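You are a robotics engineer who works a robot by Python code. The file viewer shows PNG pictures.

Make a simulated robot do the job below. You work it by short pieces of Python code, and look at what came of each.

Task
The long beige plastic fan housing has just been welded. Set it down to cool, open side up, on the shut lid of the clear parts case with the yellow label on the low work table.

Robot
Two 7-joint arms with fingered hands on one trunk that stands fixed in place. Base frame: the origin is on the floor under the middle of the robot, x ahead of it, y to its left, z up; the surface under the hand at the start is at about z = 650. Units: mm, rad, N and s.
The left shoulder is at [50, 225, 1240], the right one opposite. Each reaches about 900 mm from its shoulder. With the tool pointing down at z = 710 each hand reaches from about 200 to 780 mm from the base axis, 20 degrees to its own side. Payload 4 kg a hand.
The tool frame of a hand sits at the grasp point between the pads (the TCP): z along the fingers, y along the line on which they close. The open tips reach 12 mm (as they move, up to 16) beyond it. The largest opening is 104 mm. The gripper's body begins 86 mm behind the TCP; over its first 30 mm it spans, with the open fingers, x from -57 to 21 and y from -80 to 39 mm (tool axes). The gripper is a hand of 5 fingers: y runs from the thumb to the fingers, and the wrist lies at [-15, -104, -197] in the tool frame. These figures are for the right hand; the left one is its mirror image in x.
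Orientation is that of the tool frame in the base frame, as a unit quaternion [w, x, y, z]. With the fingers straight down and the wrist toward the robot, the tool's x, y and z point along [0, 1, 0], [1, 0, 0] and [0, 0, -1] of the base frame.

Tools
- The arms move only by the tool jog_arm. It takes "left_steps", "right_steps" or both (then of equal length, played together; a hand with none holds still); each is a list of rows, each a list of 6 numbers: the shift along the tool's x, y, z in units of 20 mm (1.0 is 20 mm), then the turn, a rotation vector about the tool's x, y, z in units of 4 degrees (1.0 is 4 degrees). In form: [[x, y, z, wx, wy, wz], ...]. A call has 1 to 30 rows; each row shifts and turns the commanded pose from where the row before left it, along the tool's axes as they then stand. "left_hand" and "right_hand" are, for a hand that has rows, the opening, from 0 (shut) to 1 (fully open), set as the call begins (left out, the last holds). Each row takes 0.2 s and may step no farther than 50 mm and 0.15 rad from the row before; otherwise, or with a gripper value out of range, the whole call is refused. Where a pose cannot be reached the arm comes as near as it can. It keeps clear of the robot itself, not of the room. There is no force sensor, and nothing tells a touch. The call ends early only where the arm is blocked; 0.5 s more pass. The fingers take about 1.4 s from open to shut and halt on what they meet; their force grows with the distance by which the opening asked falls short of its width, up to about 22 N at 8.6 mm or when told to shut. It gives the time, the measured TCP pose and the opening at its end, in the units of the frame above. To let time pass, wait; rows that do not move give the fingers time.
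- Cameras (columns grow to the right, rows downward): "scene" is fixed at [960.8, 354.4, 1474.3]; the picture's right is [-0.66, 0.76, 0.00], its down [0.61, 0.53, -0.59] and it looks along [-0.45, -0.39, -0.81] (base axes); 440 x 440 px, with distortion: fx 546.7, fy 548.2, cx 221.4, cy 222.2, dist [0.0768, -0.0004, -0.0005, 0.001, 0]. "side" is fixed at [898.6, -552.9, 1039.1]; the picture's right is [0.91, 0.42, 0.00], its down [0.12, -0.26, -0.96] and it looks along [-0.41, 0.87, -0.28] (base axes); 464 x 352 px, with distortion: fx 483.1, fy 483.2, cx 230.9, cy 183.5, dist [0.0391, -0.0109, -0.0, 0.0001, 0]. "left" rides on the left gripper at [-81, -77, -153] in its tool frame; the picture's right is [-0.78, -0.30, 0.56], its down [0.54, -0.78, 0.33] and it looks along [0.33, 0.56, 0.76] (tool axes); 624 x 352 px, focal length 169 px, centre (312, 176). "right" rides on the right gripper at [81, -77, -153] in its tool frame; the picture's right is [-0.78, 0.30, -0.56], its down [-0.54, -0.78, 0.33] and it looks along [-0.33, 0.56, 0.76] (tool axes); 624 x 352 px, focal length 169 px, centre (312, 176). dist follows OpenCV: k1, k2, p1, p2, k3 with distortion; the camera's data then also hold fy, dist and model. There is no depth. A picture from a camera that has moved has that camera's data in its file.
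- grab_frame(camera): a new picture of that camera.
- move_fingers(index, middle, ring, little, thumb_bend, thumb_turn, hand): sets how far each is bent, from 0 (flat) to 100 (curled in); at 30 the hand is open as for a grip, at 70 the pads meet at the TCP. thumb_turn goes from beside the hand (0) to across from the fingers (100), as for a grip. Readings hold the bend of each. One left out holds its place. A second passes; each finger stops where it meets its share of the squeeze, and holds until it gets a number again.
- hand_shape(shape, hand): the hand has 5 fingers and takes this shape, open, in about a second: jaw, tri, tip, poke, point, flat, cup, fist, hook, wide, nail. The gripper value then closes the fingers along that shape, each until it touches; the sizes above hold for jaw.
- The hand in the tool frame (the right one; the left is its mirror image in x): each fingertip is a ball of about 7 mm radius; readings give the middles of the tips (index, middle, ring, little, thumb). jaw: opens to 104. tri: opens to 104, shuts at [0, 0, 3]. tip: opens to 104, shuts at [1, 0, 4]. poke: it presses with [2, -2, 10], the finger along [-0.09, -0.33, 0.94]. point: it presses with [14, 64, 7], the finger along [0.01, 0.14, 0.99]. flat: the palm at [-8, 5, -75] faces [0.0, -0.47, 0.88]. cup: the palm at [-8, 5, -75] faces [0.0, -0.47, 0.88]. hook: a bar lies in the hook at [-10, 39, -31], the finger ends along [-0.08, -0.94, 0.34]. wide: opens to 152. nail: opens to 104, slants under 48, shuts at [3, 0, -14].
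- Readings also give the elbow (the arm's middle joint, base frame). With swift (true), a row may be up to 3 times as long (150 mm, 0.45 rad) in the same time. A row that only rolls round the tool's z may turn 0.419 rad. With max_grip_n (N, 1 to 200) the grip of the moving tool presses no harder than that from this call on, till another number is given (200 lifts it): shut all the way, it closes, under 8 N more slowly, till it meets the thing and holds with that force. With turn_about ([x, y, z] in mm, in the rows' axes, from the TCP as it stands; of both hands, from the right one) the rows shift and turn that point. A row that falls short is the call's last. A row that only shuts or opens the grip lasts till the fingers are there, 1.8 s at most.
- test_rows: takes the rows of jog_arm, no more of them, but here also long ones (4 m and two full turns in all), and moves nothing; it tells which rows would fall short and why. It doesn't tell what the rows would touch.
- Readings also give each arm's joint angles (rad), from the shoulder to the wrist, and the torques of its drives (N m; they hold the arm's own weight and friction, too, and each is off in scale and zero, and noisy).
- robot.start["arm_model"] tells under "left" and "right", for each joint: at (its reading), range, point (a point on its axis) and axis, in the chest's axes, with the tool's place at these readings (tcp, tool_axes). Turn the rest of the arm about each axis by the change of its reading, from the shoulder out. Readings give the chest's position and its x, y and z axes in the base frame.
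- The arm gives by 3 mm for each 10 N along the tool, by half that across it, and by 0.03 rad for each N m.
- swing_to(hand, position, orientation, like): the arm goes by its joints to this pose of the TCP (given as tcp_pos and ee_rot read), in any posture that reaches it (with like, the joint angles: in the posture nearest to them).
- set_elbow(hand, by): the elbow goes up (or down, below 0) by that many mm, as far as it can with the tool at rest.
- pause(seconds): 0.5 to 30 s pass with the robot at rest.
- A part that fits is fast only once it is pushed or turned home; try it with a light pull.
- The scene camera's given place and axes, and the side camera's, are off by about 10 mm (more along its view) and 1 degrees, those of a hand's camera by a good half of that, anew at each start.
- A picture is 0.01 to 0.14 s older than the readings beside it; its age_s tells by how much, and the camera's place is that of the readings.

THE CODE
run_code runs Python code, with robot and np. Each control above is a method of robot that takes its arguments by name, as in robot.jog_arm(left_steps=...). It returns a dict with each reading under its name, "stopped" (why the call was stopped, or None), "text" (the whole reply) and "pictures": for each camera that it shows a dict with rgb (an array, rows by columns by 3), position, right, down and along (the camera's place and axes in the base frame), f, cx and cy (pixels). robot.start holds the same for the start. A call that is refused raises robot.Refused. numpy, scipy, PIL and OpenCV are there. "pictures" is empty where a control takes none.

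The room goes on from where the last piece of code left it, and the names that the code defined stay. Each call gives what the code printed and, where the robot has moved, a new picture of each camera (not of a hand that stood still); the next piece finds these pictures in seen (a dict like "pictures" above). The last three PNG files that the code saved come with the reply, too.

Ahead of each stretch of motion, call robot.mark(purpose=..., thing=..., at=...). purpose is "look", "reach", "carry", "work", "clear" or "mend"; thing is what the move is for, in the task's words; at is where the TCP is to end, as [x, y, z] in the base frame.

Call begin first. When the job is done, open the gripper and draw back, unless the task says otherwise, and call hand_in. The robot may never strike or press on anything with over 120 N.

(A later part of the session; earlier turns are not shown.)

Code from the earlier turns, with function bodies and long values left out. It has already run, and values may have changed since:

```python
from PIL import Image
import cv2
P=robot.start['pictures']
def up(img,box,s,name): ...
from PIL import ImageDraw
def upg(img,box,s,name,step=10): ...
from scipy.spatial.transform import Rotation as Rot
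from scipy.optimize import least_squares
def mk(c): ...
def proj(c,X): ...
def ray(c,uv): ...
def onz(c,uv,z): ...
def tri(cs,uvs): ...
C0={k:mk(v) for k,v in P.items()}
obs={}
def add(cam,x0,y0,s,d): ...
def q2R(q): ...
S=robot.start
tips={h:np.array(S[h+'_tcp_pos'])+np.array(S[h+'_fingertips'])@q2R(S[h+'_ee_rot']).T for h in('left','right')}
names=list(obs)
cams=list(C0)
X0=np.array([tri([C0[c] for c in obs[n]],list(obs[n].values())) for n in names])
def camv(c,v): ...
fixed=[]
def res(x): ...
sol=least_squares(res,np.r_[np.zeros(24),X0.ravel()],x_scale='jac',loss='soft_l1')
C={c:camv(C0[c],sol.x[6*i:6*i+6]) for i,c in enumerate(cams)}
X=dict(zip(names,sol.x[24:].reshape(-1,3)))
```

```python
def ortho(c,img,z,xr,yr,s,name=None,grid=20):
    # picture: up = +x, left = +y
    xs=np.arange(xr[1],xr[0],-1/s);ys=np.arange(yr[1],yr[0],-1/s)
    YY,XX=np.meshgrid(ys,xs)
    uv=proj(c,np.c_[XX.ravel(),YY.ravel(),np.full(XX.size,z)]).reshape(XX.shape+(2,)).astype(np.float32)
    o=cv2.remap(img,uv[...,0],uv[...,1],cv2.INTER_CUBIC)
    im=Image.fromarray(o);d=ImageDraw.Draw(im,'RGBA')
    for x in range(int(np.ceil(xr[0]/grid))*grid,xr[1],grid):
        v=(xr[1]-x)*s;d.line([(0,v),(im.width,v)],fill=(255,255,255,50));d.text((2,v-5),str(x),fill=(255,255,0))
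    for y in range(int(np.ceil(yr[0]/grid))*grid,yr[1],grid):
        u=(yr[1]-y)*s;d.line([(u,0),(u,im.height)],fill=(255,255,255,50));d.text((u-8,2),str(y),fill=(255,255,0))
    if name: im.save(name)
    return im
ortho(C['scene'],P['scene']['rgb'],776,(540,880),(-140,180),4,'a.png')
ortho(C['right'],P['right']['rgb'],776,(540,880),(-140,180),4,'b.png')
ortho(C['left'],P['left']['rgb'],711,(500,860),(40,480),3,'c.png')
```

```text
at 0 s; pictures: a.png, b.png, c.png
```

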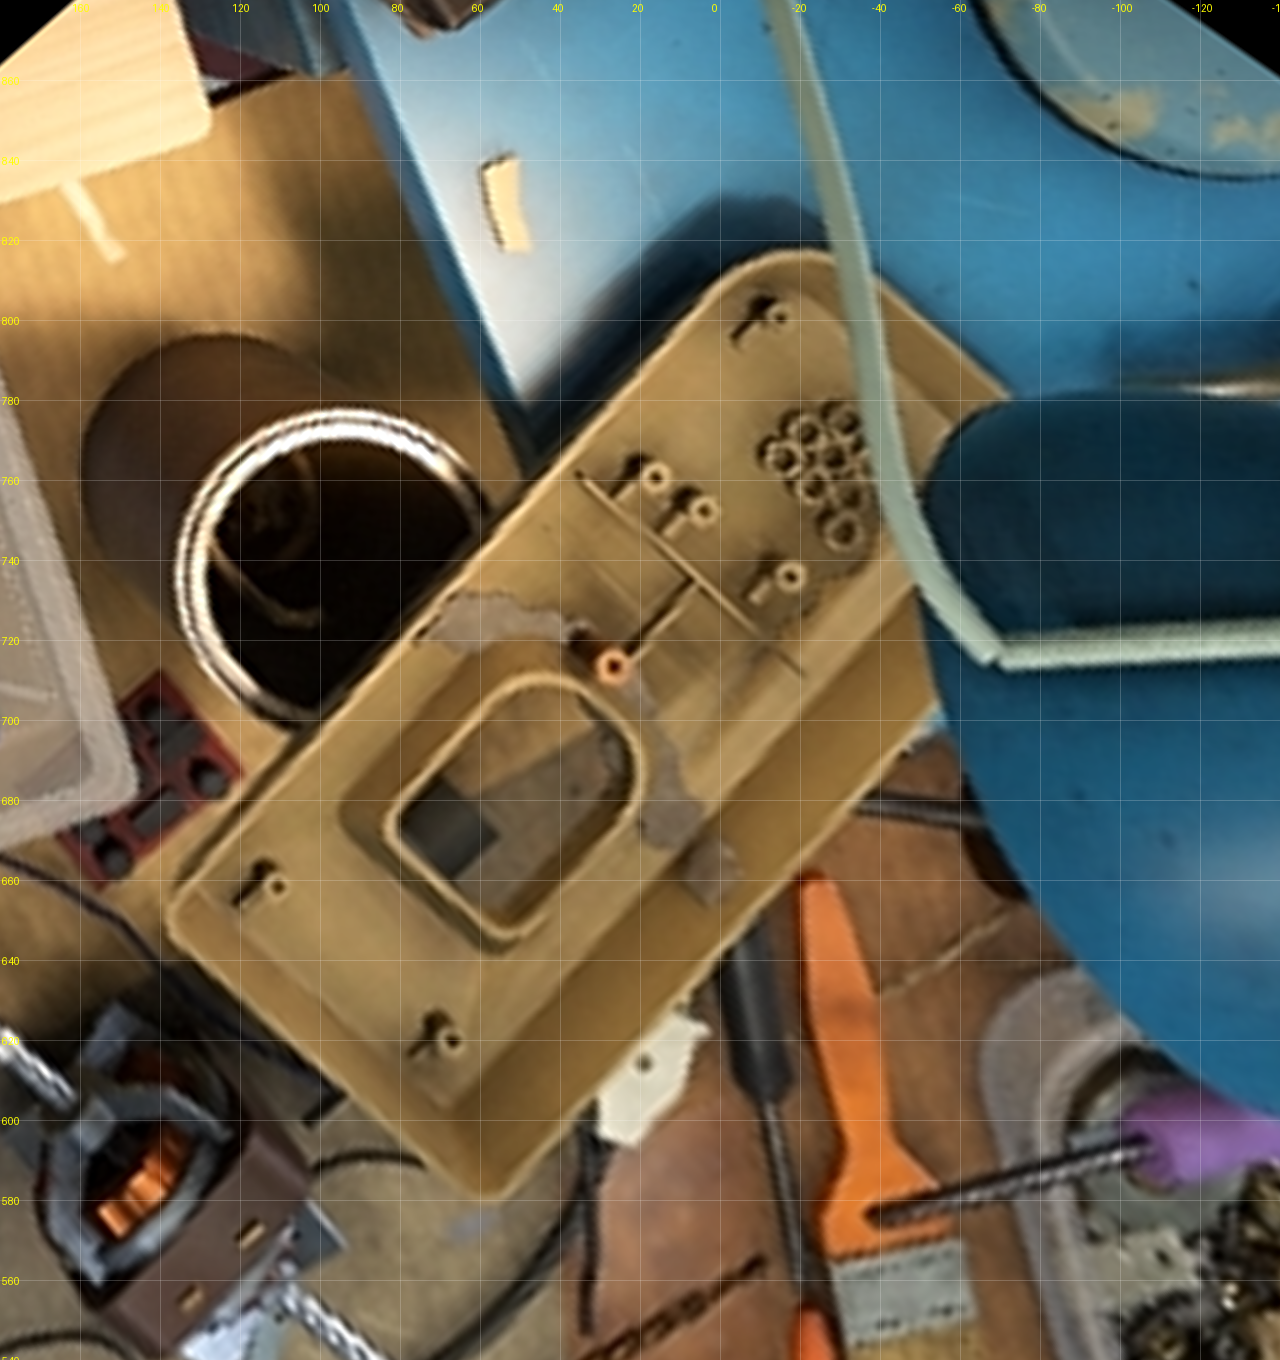

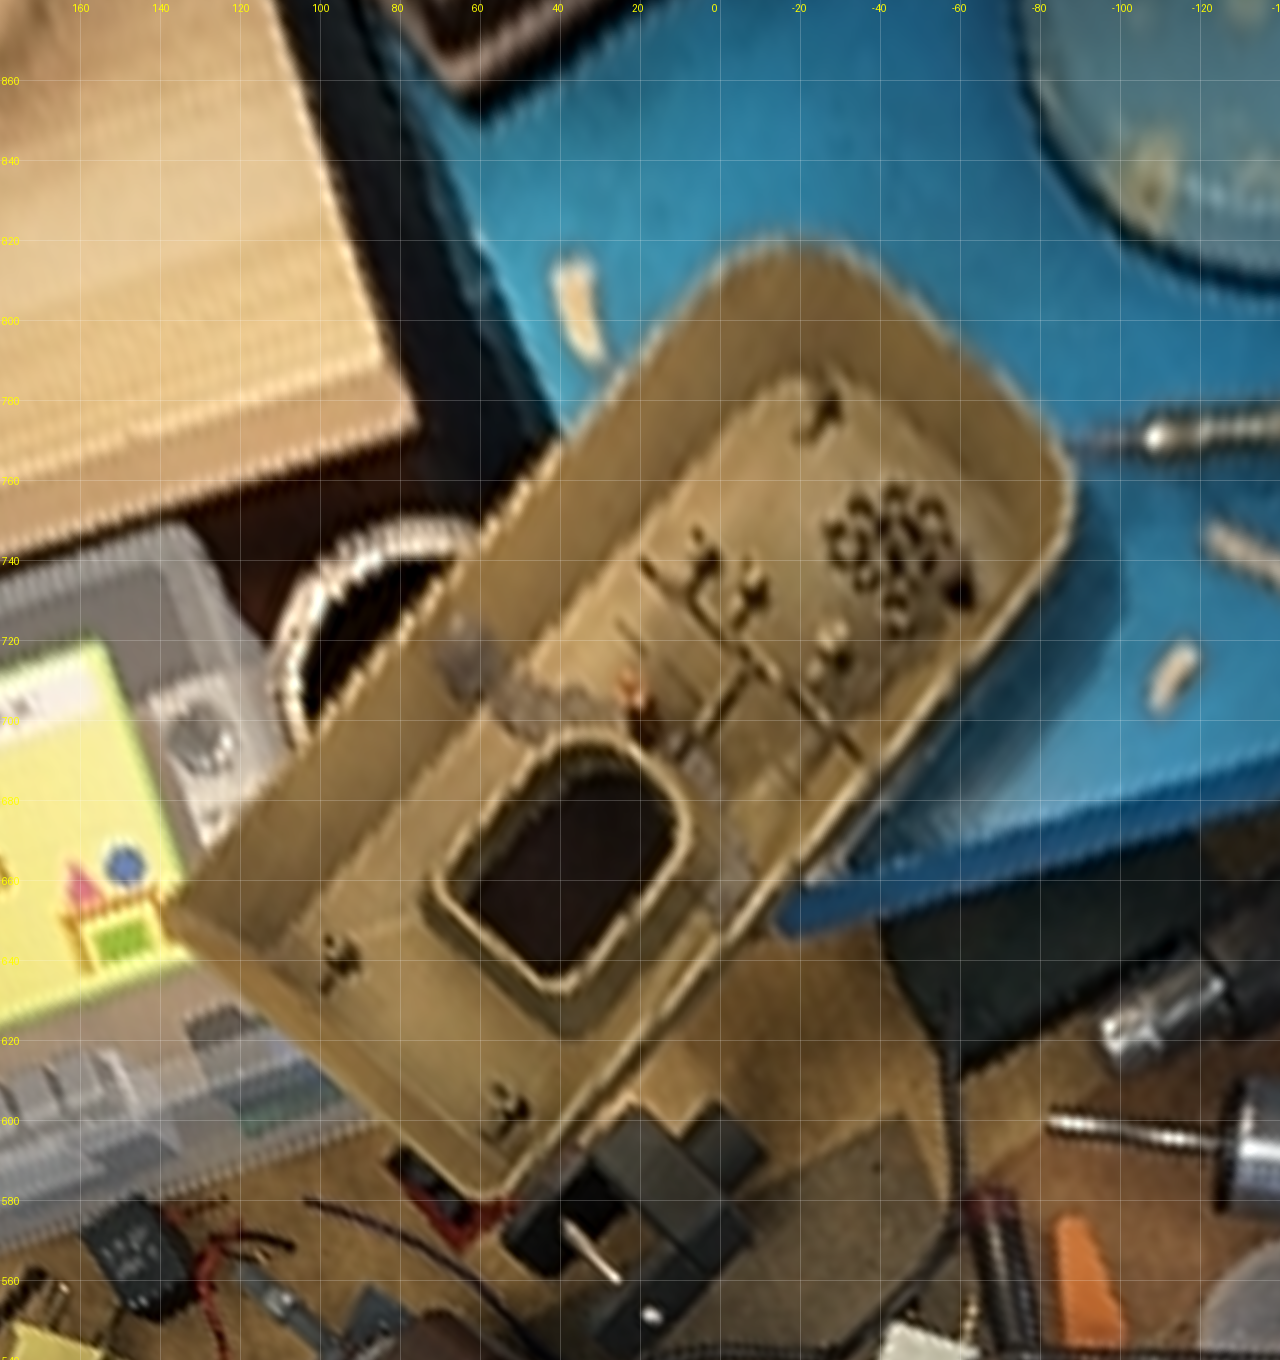

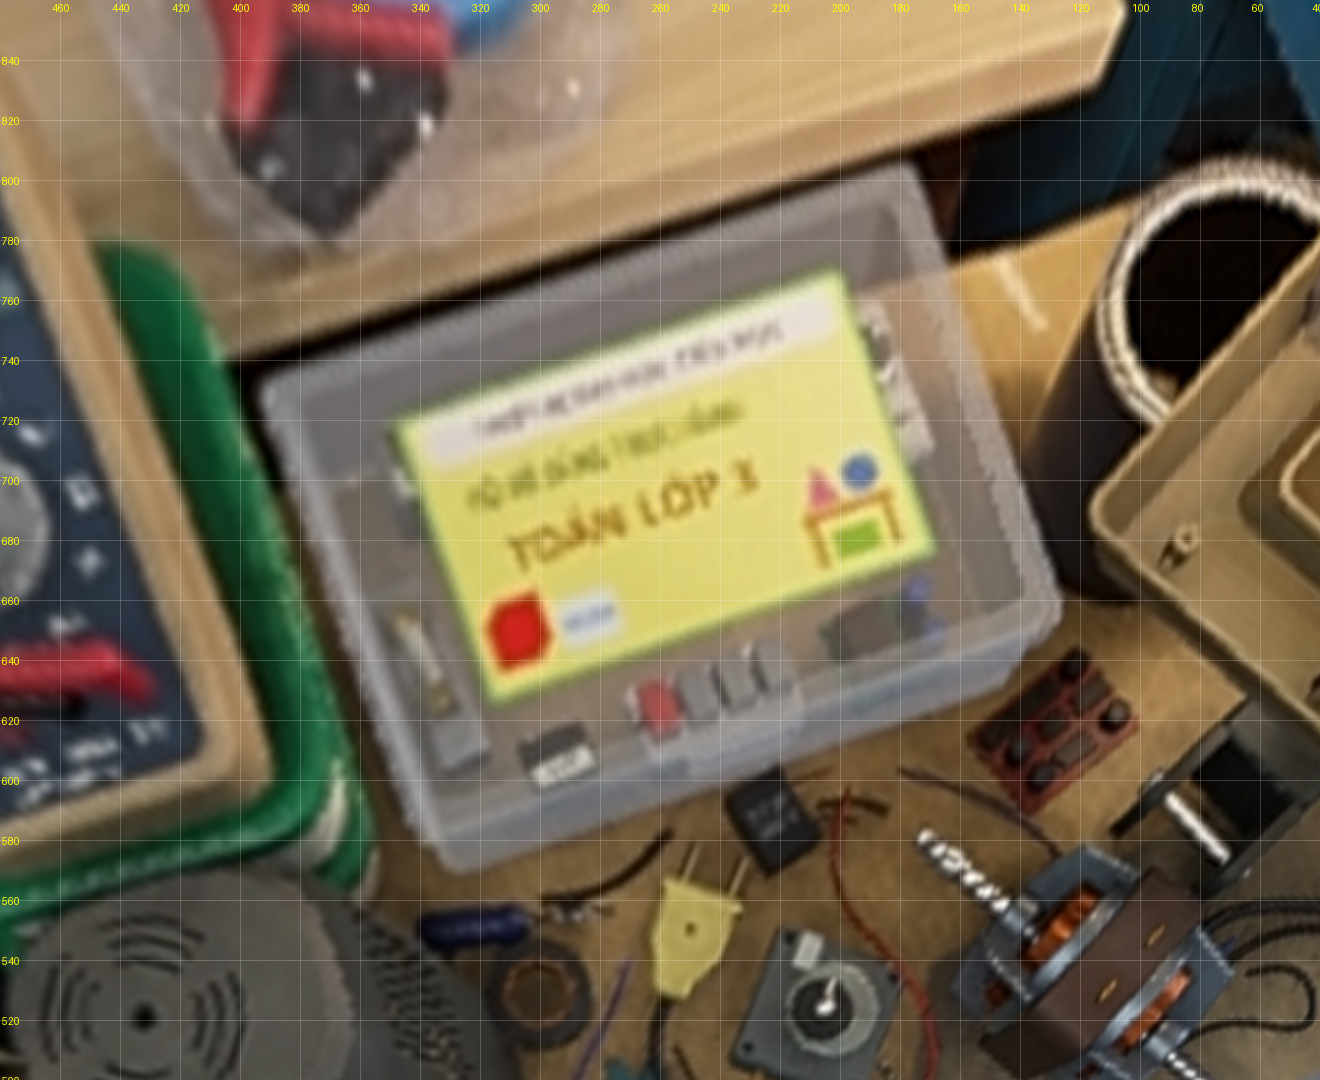

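```python
from matplotlib.path import Path as MP
```

```text
Traceback (most recent call last):
  File "code6", line 2, in <module>
    from matplotlib.path import Path as MP
ModuleNotFoundError: No module named 'matplotlib'
at 0 s; pictures: none, as the robot has not moved
```

```python
sil={'scene':np.array([(-300,300),(0,435),(100,480),(150,490),(180,485),(220,512),(290,507),(350,515),(400,540),(417,590),(410,650),(380,720),(335,785),(300,820),(250,830),(215,815),(170,775),(130,725),(110,695),(60,660),(0,625),(-300,500)])/3-0.5,
'side':np.array([(1140,33),(1200,50),(1240,110),(1235,170),(1175,255),(1140,350),(1142,440),(1115,505),(1070,538),(1020,545),(940,528),(870,485),(820,420),(806,365),(825,310),(880,262),(945,228),(965,190),(1000,165),(1060,75),(1095,45)])/3-0.5,
'right':np.array([(947,82),(985,68),(1060,72),(1130,90),(1160,75),(1195,88),(1320,43),(1355,65),(1370,130),(1350,195),(1260,245),(1220,285),(1170,300),(1140,350),(1100,390),(1060,406),(1020,340),(980,240),(955,150)])/4-0.5+[40,0]}
g=np.mgrid[620:950:4,-260:100:4,800:1150:4].reshape(3,-1).T.astype(float)
ok=np.ones(len(g),bool)
for c,poly in sil.items():
    m=np.zeros((2400,3200),np.uint8);cv2.fillPoly(m,[((poly+[150,50])*4).astype(np.int32)],1)
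    uv=((proj(C[c],g)+[150,50])*4).round().astype(int)
    ins=(uv[:,0]>=0)&(uv[:,0]<3200)&(uv[:,1]>=0)&(uv[:,1]<2400)
    o=np.zeros(len(g),bool);o[ins]=m[uv[ins,1],uv[ins,0]]>0;ok&=o
lamp=g[ok]
print(lamp.min(0),lamp.max(0))
for z in range(860,1080,20):
    s=lamp[np.abs(lamp[:,2]-z)<3]
    if len(s):print(z,s.min(0)[:2],s.max(0)[:2], s[np.argmin(s[:,0]*.755-s[:,1]*.656)])
upg(P['left']['rgb'],(270,120,420,300),7,'a.png')
upg(P['side']['rgb'],(200,140,380,240),7,'b.png')
upg(P['right']['rgb'],(0,0,130,100),9,'c.png')
```

```text
[704. -88. 896.] [ 852.   60. 1068.]
900 [780. -44.] [804.  12.] [800.   8. 900.]
920 [744. -64.] [816.  32.] [792.  32. 920.]
940 [720. -68.] [820.  44.] [780.  44. 940.]
960 [704. -72.] [820.  56.] [744.  28. 960.]
980 [704. -72.] [828.  52.] [712.  16. 980.]
1000 [728. -76.] [836.  32.] [ 728.   32. 1000.]
1020 [752. -80.] [844.   4.] [ 752.    4. 1020.]
1040 [776. -88.] [852. -24.] [ 776.  -24. 1040.]
1060 [796. -84.] [840. -36.] [ 796.  -40. 1060.]
at 0 s; pictures: a.png, b.png, c.png
```

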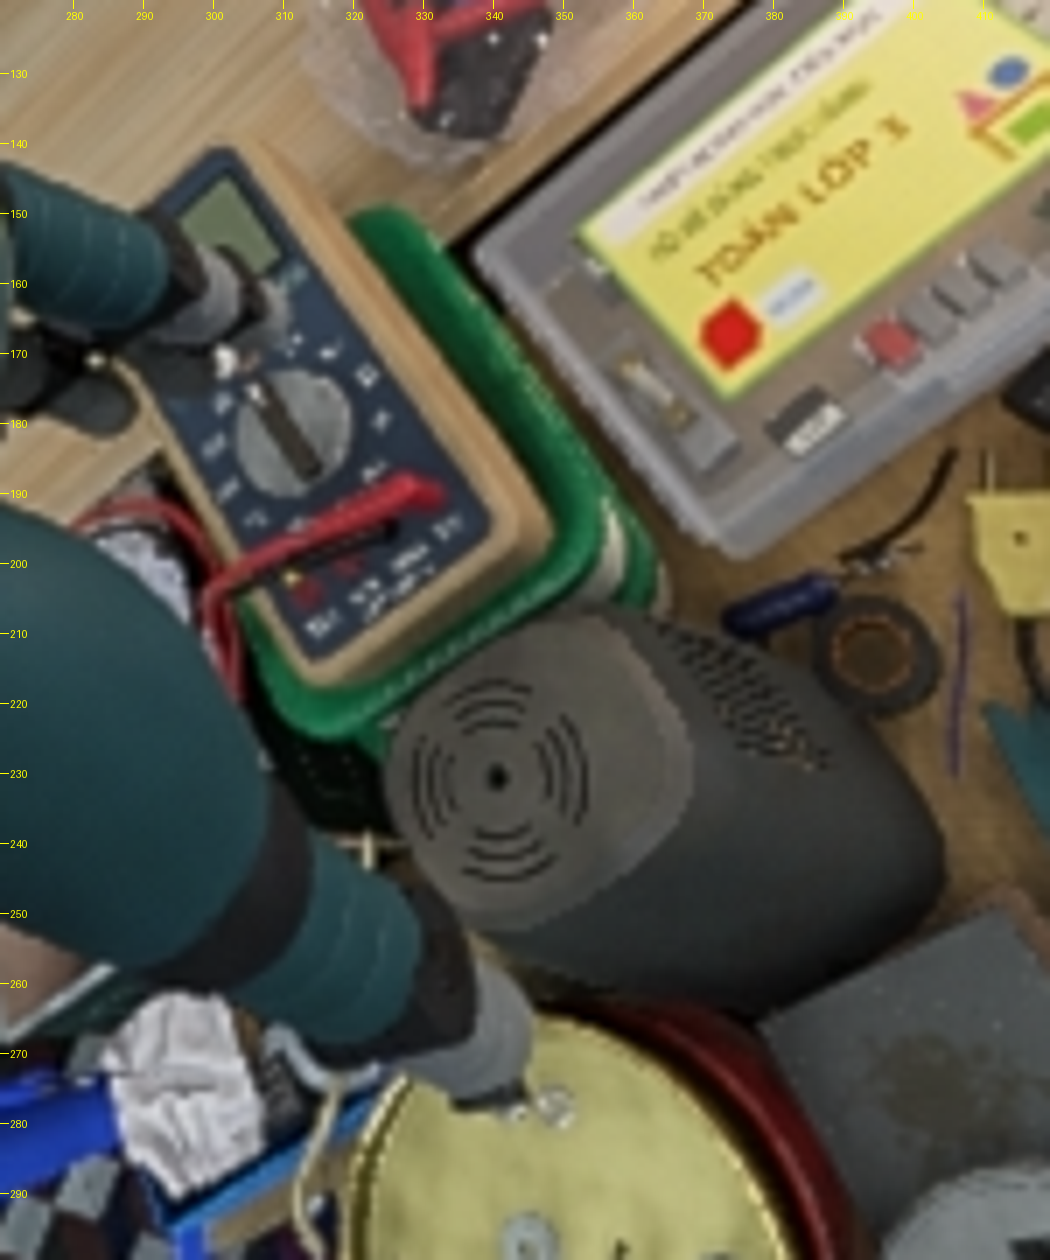

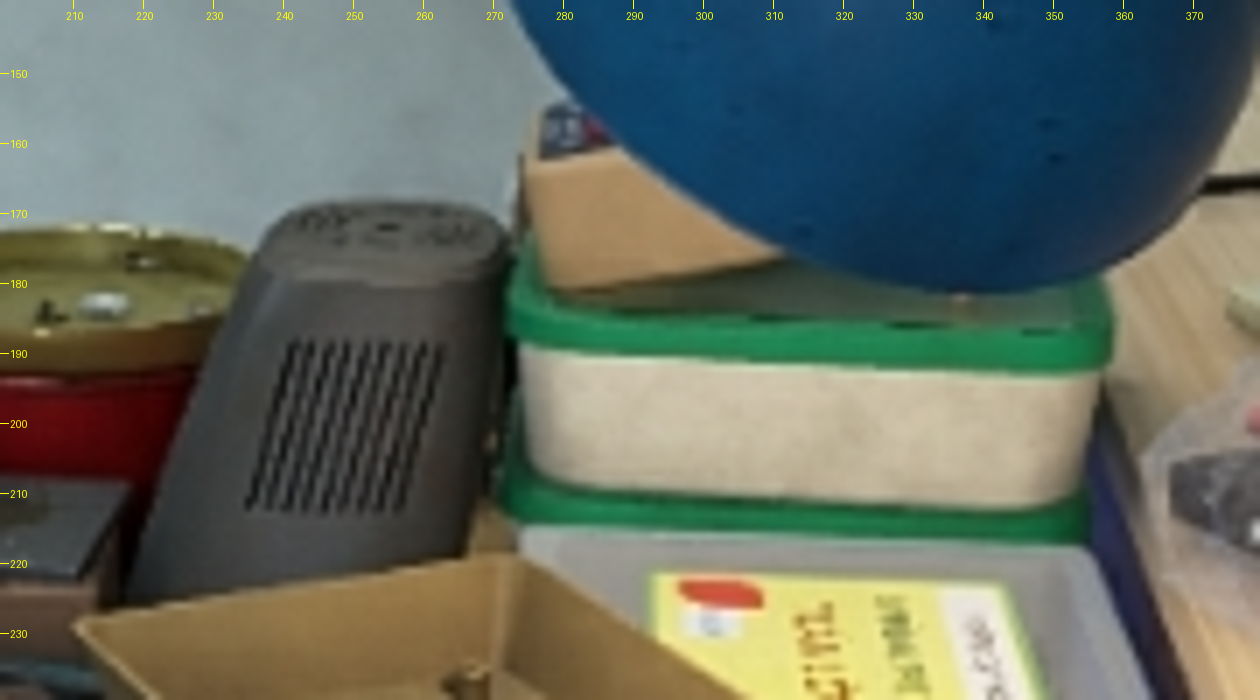

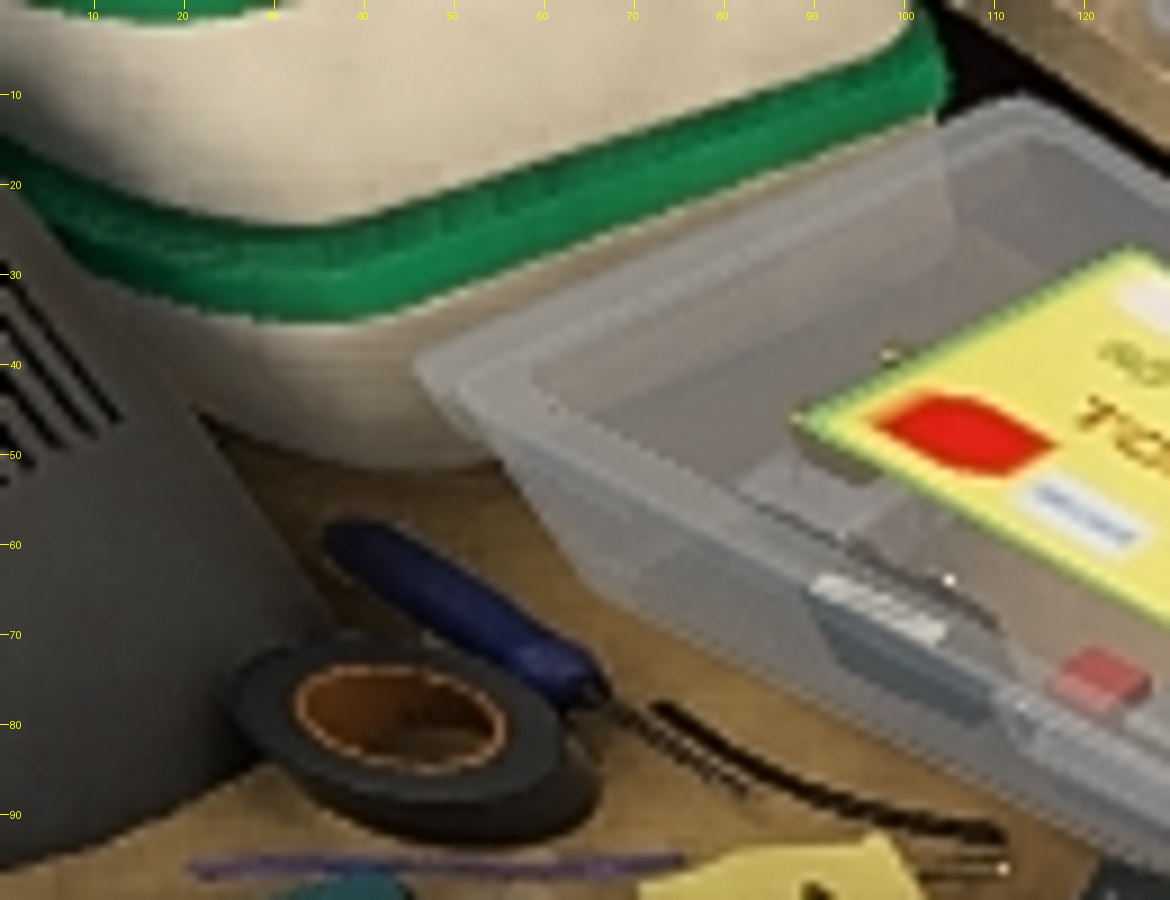

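```python
def px(x0,y0,s,X,Y): return (x0+X/s-0.5,y0+Y/s-0.5)
# case frame
cl=(X['L1']-X['L4']+X['L2']-X['L3']);cl[2]=0;cl/=np.linalg.norm(cl);cs=np.array([cl[1],-cl[0],0]);cc=(X['L1']+X['L2']+X['L3']+X['L4'])/4
print('case',cc,cl*100,cs*100,np.degrees(np.arctan2(cs[1],cs[0])))
def cf(p): return np.array([(p-cc)@cl,(p-cc)@cs,p[2]])
for n,c,uv in [('left edge','scene',px(180,300,6,1160,670)),('left edge','scene',px(180,300,6,1125,820)),('right edge','scene',px(180,300,6,185,395)),('right edge','scene',px(180,300,6,85,620)),('near','scene',px(180,300,6,500,180)),('near','scene',px(180,300,6,1000,365)),('far','right',px(35,0,7,900,285)),('left edge','right',px(35,0,7,300,165)),('far','left',px(320,0,5,250,625))]:
    print(n,cf(onz(C[c],uv,711.5)))
def lineplane(c1,a,b,c2,uv):
    n=np.cross(ray(C[c1],a),ray(C[c1],b));v=ray(C[c2],uv);t=(C[c1]['p']-C[c2]['p'])@n/(v@n);return C[c2]['p']+t*v
# upper green lid edge
for uv in [(450,265),(560,410),(595,480)]:
    print('upper lid',cf(lineplane('side',px(200,140,7,650,335),px(200,140,7,1000,348),'left',px(270,120,7,*uv))))
for uv in [(450,280),(650,195),(850,120)]:
    print('lower lid',cf(lineplane('side',px(200,140,7,650,510),px(200,140,7,1000,525),'right',px(0,0,9,uv[0],uv[1]-15))))
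print('grey top',tri([C['left'],C['side']],[px(270,120,7,497,777),px(200,140,7,388,227)]))
print('multimeter corner',tri([C['left'],C['side']],[px(270,120,7,515,530),px(200,140,7,535,162)]))
# can rim circle fit
co=[('scene',px(60,220,7,*p)) for p in [(617,745),(650,845),(730,905),(830,928),(950,890),(1020,810),(1036,720),(1010,640),(635,670)]]+[('left',px(320,0,5,*p)) for p in [(598,440),(620,390),(690,345),(760,328),(620,495),(690,517)]]+[('right',px(160,70,9,*p)) for p in [(425,220),(480,177),(540,168),(630,197),(715,265)]]
f=lambda v:[np.linalg.norm(onz(C[c],uv,v[2])[:2]-v[:2])-v[3] for c,uv in co]
s=least_squares(f,[730,85,750,43]);can=s.x;print('can',can,s.fun,cf(can[:3]))
# housing rim lines
near=[onz(C['scene'],px(60,220,7,*p),776) for p in [(480,200),(800,170),(1150,138)]]+[onz(C['right'],px(160,70,9,*p),776) for p in [(260,615),(650,650),(1000,675)]]
far=[onz(C['scene'],px(60,220,7,*p),776) for p in [(260,692),(700,643),(1200,589)]]+[onz(C['right'],px(160,70,9,*p),776) for p in [(250,190),(640,268),(980,341)]]
sq=[onz(C['scene'],px(60,220,7,*p),776) for p in [(1233,220),(1280,490)]]
rd=[onz(C['scene'],px(60,220,7,*p),776) for p in [(100,420),(96,540)]]+[onz(C['right'],px(160,70,9,1138,500),776)]
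def f(v):
    a,u0,w0,W,L=v;u=np.array([np.sin(a),-np.cos(a),0]);w=np.array([np.cos(a),np.sin(a),0])
    return [p@w-w0+W/2 for p in near]+[p@w-w0-W/2 for p in far]+[p@u-u0+L/2 for p in sq]+[p@u-u0-L/2 for p in rd]
s=least_squares(f,[.85,500,480,111,237]);a,u0,w0,W,L=s.x;print(np.degrees(a),W,L,s.fun)
hu=np.array([np.sin(a),-np.cos(a),0]);hw=np.array([np.cos(a),np.sin(a),0]);hc=u0*hu+w0*hw;print(hc)
def hf(p): return np.array([(p-hc)@hu,(p-hc)@hw,p[2]])
for n in ['org','b1','b2','b3','b4','b5','b6','stip']:print(n,hf(X[n]))
print('can',hf(can[:3]))
print('floor corners',hf(tri([C['scene'],C['left']],[px(60,220,7,1172,232),px(320,0,5,1100,612)])),hf(tri([C['right'],C['side']],[px(160,70,9,208,285),px(190,200,7,568,250)])))
print('seam',hf(tri([C['right'],C['side']],[px(160,70,9,632,320),px(190,200,7,803,350)])),hf(tri([C['scene'],C['left']],[px(60,220,7,760,230),px(320,0,5,1228,340)])))
print('blue edge',[hf(onz(C['scene'],px(60,220,7,*p),749)) for p in [(560,680),(340,1110)]],[hf(onz(C['right'],px(160,70,9,*p),749)) for p in [(730,675),(1120,890)]])
```

```text
case [697.2 258.3 711.4] [-32.7  94.5   0. ] [94.5 32.7  0. ] 19.069243893364735
left edge [117.6 -30.9 711.5]
left edge [117.6   4.4 711.5]
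right edge [-112.4   -2.7  711.5]
right edge [-112.7   55.2  711.5]
near [-61.3 -84.8 711.5]
near [ 66.3 -87.  711.5]
far [ 21.   80.2 711.5]
left edge [118.8 -11.7 711.5]
far [ -7.8  84.2 711.5]
upper lid [120.9  34.2 768.2]
upper lid [120.4 -42.2 768.7]
upper lid [124.9 -69.2 767.6]
lower lid [124.3 -59.1 714.3]
lower lid [125.4 -12.8 713.7]
lower lid [124.3  37.5 713.9]
grey top [508.4 402.7 779.3]
multimeter corner [567.5 368.1 812.5]
can [728.5  85.  750.5  43.1] [-0.3 -0.4 -1.2 -0.1  0.5  0.6 -0.  -0.6 -0.7 -1.3  1.6  1.5  0.3 -0.
  2.6 -2.2 -1.   0.8  0.2 -0.3] [-174.   -27.   750.5]
48.762133367181534 112.88403565443032 242.40216631123315 [-0.2 -0.   0.4  0.8 -0.7 -0.3 -0.9 -1.  -1.1 -0.1  1.6  1.5  0.1 -0.1
 -1.1 -1.3  2.3]
[703.7  20.7   0. ]
org [  3.5   7.6 770.5]
b1 [-95.1 -29.7 760.2]
b2 [-94.6  30.1 760.1]
b3 [ 51.6 -16.4 760.8]
b4 [ 48.8  11.9 760.4]
b5 [ 46.9  26.5 760.6]
b6 [ 99.2  29.6 761.4]
stip [125.7 -33.8 768.9]
can [-23.7  64.7 750.5]
floor corners [-108.6  -43.9  758.9] [-108.4   44.2  754.2]
seam [-16.8  48.8 765.2] [-18.5 -48.2 766.8]
blue edge [array([ 30.2,  46.3, 749. ]), array([ 75. , 131.8, 749. ])] [array([  0.2, -47.7, 749. ]), array([ 104.3, -111.7,  749. ])]
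at 0 s; pictures: none, as the robot has not moved
```

```python
from scipy.spatial import cKDTree
from scipy.spatial.transform import Slerp
LT=cKDTree(lamp)
def Rtool(yaw,tilt):
    y=np.array([np.cos(yaw),np.sin(yaw),0]);z=np.array([0,0,-1.]);x=np.cross(y,z)
    z2=z*np.cos(tilt)-x*np.sin(tilt);return np.c_[np.cross(y,z2),y,z2]
def hp(u,w,z): return hc+u*hu+w*hw+np.array([0,0,z])
def rows_from(p,R,poses):
    rows=[]
    for p2,R2 in poses:
        rows.append(list(R.T@(p2-p)/20)+list(np.degrees(Rot.from_matrix(R.T@R2).as_rotvec())/4));p,R=p2,R2
    return [[float(v) for v in r] for r in rows]
def bez(ctrl,R0,R1,n,rot=(0,1),ease=True):
    ctrl=np.array(ctrl,float);ts=np.linspace(0,1,400)
    def B(t):
        c=ctrl.copy()
        while len(c)>1:c=c[:-1]*(1-t)+c[1:]*t
        return c[0]
    pts=np.array([B(t) for t in ts]);s=np.r_[0,np.cumsum(np.linalg.norm(np.diff(pts,axis=0),axis=1))];s/=s[-1]
    sl=Slerp([0,1],Rot.from_matrix([R0,R1]));out=[]
    for i in range(1,n+1):
        t=i/n;e=t*t*(3-2*t) if ease else t
        out.append((np.array([np.interp(e,s,pts[:,k]) for k in range(3)]),sl(np.clip((e-rot[0])/(rot[1]-rot[0]),0,1)).as_matrix()))
    return out
box=np.mgrid[-24:59:10,-80:40:10,-129:-85:10].reshape(3,-1).T
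fing=np.mgrid[-24:59:10,30:95:10,-86:10:10].reshape(3,-1).T
def clear(p,R):
    return dict(cam=LT.query(p+R@[-81,-77,-153])[0].round(),body=LT.query(p+box@R.T)[0].min().round(),fing=LT.query(p+fing@R.T)[0].min().round(),wrist=LT.query(p+R@[15,-104,-197])[0].round())
p0=np.array(S['left_tcp_pos']);R0=q2R(S['left_ee_rot'])
Rg=Rtool(a,np.radians(18))
pre=hp(-35,0,818);pg=hp(0,0,767)
path1=bez([p0,(560,240,945),hp(-110,0,885),pre],R0,Rg,14,rot=(0,0.9))
path2=bez([pre,hp(-10,0,795),pg],Rg,Rg,6)
for p,R in path1[7:]+path2: print(p,{k:float(v) for k,v in clear(p,R).items()})
Rp=Rtool(np.arctan2(cs[1],cs[0]),np.radians(18))
pp=cc-5*cl;pp[2]=729
rows=rows_from(p0,R0,path1+path2+[(hp(-20,0,800),Rg),(pp+[0,0,70],Rp),(pp,Rp)])
t=robot.test_rows(left_steps=rows);print(t['text'])
```

```text
Traceback (most recent call last):
  File "code9", line 35, in <module>
    for p,R in path1[7:]+path2: print(p,{k:float(v) for k,v in clear(p,R).items()})
                                                               ~~~~~^^^^^
  File "code9", line 29, in clear
    return dict(cam=LT.query(p+R@[-81,-77,-153])[0].round(),body=LT.query(p+box@R.T)[0].min().round(),fing=LT.query(p+fing@R.T)[0].min().round(),wrist=LT.query(p+R@[15,-104,-197])[0].round())
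                    ^^^^^^^^^^^^^^^^^^^^^^^^^^^^^^^^^^^^^
AttributeError: 'float' object has no attribute 'round'
at 0 s; pictures: none, as the robot has not moved
```

```python
def clear(p,R):
    return dict(cam=round(LT.query(p+R@[-81,-77,-153])[0]),body=round(LT.query(p+box@R.T)[0].min()),fing=round(LT.query(p+fing@R.T)[0].min()),wrist=round(LT.query(p+R@[15,-104,-197])[0]))
for p,R in path1[7:]+path2: print(p,clear(p,R))
Rp=Rtool(np.arctan2(cs[1],cs[0]),np.radians(18))
pp=cc-5*cl;pp[2]=729
rows=rows_from(p0,R0,path1+path2+[(hp(-20,0,800),Rg),(pp+[0,0,70],Rp),(pp,Rp)])
t=robot.test_rows(left_steps=rows);print(t['text'])
print(np.linalg.norm(np.array(rows)[:,:3],axis=1)*20)
```

```text
[603.3 150.1 897.2] {'cam': 170, 'body': 159, 'fing': 157, 'wrist': 273}
[620.9 118.9 880.2] {'cam': 139, 'body': 131, 'fing': 130, 'wrist': 241}
[637.7  91.9 862.8] {'cam': 111, 'body': 109, 'fing': 109, 'wrist': 212}
[653.   70.5 846.1] {'cam': 88, 'body': 92, 'fing': 96, 'wrist': 187}
[665.6  55.4 831.8] {'cam': 72, 'body': 79, 'fing': 88, 'wrist': 169}
[674.2  46.6 821.7] {'cam': 62, 'body': 71, 'fing': 84, 'wrist': 158}
[677.3  43.8 818. ] {'cam': 59, 'body': 69, 'fing': 83, 'wrist': 154}
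[679.9  41.6 814.8] {'cam': 56, 'body': 68, 'fing': 83, 'wrist': 151}
[685.9  36.3 806.4] {'cam': 50, 'body': 66, 'fing': 82, 'wrist': 144}
[692.9  30.2 794.6] {'cam': 43, 'body': 67, 'fing': 82, 'wrist': 136}
[698.7  25.  781.8] {'cam': 39, 'body': 69, 'fing': 85, 'wrist': 131}
[702.4  21.8 771.3] {'cam': 39, 'body': 72, 'fing': 87, 'wrist': 128}
[703.7  20.7 767. ] {'cam': 39, 'body': 73, 'fing': 89, 'wrist': 127}
every row is in reach
left fingertips at the last pose, as now bent (base frame): [[755.0, 265.0, 727.0], [750.0, 281.0, 721.0], [746.0, 297.0, 720.0], [736.0, 315.0, 733.0], [642.0, 233.0, 727.0]]
[  5.7  15.9  24.4  31.2  36.3  39.7  41.4  41.3  39.6  36.2  31.1  24.4
  15.9   5.7   4.6  11.6  15.   15.   11.6   4.6  38.6 219.9  70. ]
at 0 s; pictures: scene, side
```

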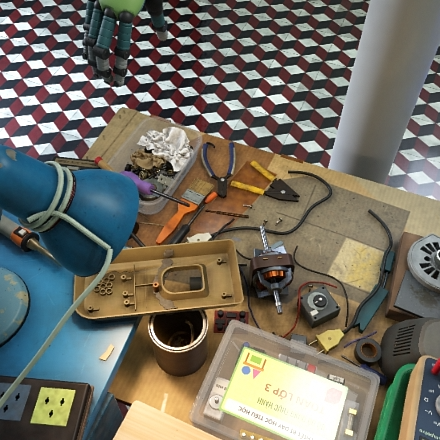

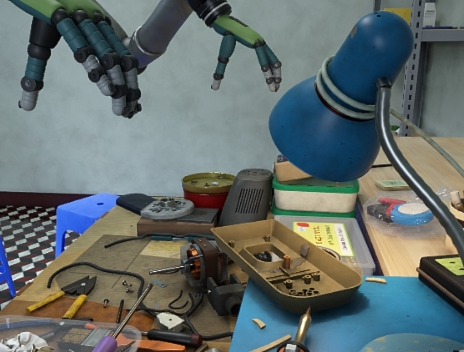

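```python
Rg=Rtool(a,np.radians(17))
pg=hp(-30,0,767);pre=hp(-48,0,812)
path1=bez([p0,(555,240,945),hp(-100,0,885),pre],R0,Rg,14,rot=(0,0.9))
print(clear(pre,Rg),clear(pg,Rg))
robot.mark(purpose='reach',thing='long beige plastic fan housing',at=pg.round().tolist())
r=robot.hand_shape(shape='wide',hand='left')
print(r['left_fingertips'],r['left_opening'],r['left_bend'])
r=robot.jog_arm(left_steps=rows_from(p0,R0,path1),left_hand=0.9)
cmd=path1[-1]
print(r['text']);print(cmd[0])
```

```text
{'cam': 64, 'body': 81, 'fing': 96, 'wrist': 161} {'cam': 55, 'body': 94, 'fing': 111, 'wrist': 148}
[[-5.7, 81.5, -13.4], [11.5, 81.8, -11.3], [27.4, 78.9, -13.4], [45.1, 75.0, -33.5], [0.4, -83.4, -14.4]] 150.4 [15.0, 17.0, 17.0, 3.0, 0.0, 100.0]
clock: 4.1
left_tcp_pos: [666.2, 52.8, 811.7]
left_ee_rot: [0.136, 0.349, 0.926, -0.054]
left_opening: 137.3
left_shape: wide
left_bend: [21.0, 21.0, 19.0, 8.0, 0.0, 100.0]
left_fingertips: [[-6.4, 74.8, -8.2], [10.9, 74.7, -7.2], [28.1, 76.4, -12.0], [44.0, 72.0, -32.7], [-0.5, -76.1, -8.3]]
left_joint angles: [0.66, 0.007, -0.709, 1.183, -0.215, -1.396, 1.611]
left_joint torques: [18.16, -3.51, 2.65, 6.34, -0.82, 0.48, 0.05]
left_elbow: [276.5, 218.1, 970.5]
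right_tcp_pos: [540.1, -154.6, 979.7]
right_ee_rot: [0.0, 0.632, 0.775, -0.001]
right_opening: 103.5
right_shape: jaw
right_bend: [30.0, 30.0, 30.0, 30.0, 30.0, 97.0]
right_fingertips: [[5.5, 57.2, 2.8], [-10.6, 59.3, 3.9], [-27.4, 58.9, 0.1], [-43.0, 56.8, -19.1], [0.1, -58.7, 2.0]]
right_joint angles: [0.607, 0.492, -0.511, 2.016, 0.511, -1.646, 0.49]
right_joint torques: [13.4, 2.94, 5.51, 4.57, -0.35, 0.88, 0.13]
right_elbow: [242.2, -383.3, 994.2]
left joints allow a turn about the tool's z of: [1.571, -1.047]
chest position: [-0.4, -1.1, 1240.3]
chest axes: [[1.0, 0.0, 0.0], [0.0, 1.0, 0.0], [0.0, 0.0, 1.0]]
[667.6  52.4 812. ]
at 4 s; pictures: scene, left, side
```

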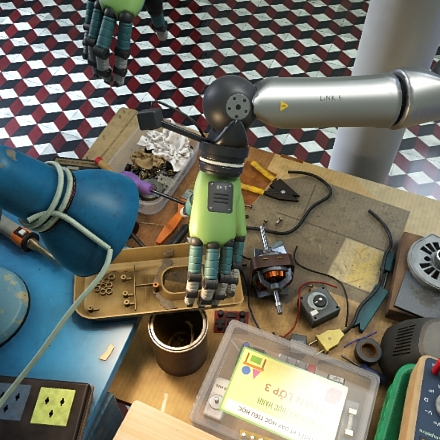

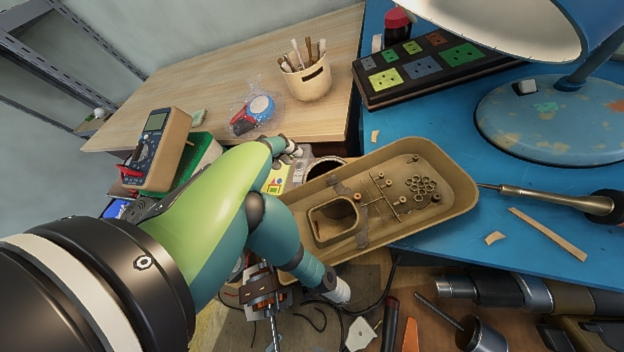

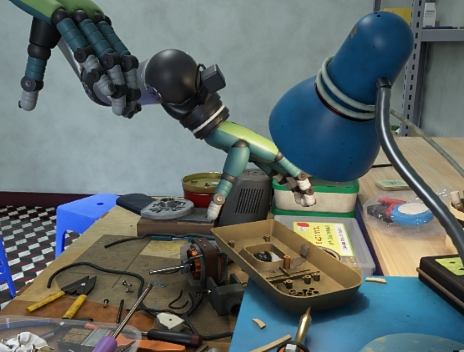

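```python
def state(r):
    p=np.array(r['left_tcp_pos']);R=q2R(r['left_ee_rot']);return p,R,p+np.array(r['left_fingertips'])@R.T
def outline(c,u,w,z,L=240,W=112,r1=5,r2=24):
    pts=[]
    for su,sw,rr,a0 in [(1,1,r2,0),(-1,1,r1,90),(-1,-1,r1,180),(1,-1,r2,270)]:
        for an in np.radians(np.linspace(a0,a0+90,6)):
            pts.append(c+u*(su*(L/2-rr)+rr*np.cos(an))+w*(sw*(W/2-rr)+rr*np.sin(an))+[0,0,z])
    pts.append(pts[0]);pts=np.array(pts)
    return np.concatenate([np.linspace(pts[i],pts[i+1],5) for i in range(len(pts)-1)])
def over(cam,img,box,s,name,pts=(),lines=()):
    x0,y0,x1,y1=box
    im=Image.fromarray(img[y0:y1,x0:x1]).resize(((x1-x0)*s,(y1-y0)*s),Image.BICUBIC);d=ImageDraw.Draw(im)
    T=lambda X:(proj(cam,X)-[x0,y0]+0.5)*s
    for l in lines:d.line([tuple(q) for q in T(l)],fill=(255,0,255),width=1)
    for p in pts:
        q=T(p)[0];rad=7*cam['fx']/((p-cam['p'])@cam['R'][2])*s
        d.ellipse([q[0]-rad,q[1]-rad,q[0]+rad,q[1]+rad],outline=(255,0,0))
    im.save(name)
# hand camera correction in the tool frame
dpl=R0.T@(C['left']['p']-p0);dRl=C['left']['R']@R0
def leftcam(r):
    p,R,_=state(r);c=dict(C['left']);c['p']=p+R@dpl;c['R']=dRl@R.T;return c
p,R,tp=state(r)
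print([hf(t) for t in tp])
ol=outline(hc,hu,hw,776)
over(C['scene'],seen['scene']['rgb'],(60,80,280,340),5,'a.png',tp,[ol])
over(C['side'],seen['side']['rgb'],(170,100,380,330),6,'b.png',tp,[ol])
over(leftcam(r),seen['left']['rgb'],(240,110,520,330),5,'c.png',tp,[ol])
```

```text
[array([-45.4,  74.3, 821. ]), array([-61.7,  74.2, 815.1]), array([-79.5,  75.9, 814.7]), array([-100.8,   71.6,  829.9]), array([-51.4, -76.6, 820.2])]
at 4 s; pictures: a.png, b.png, c.png
```

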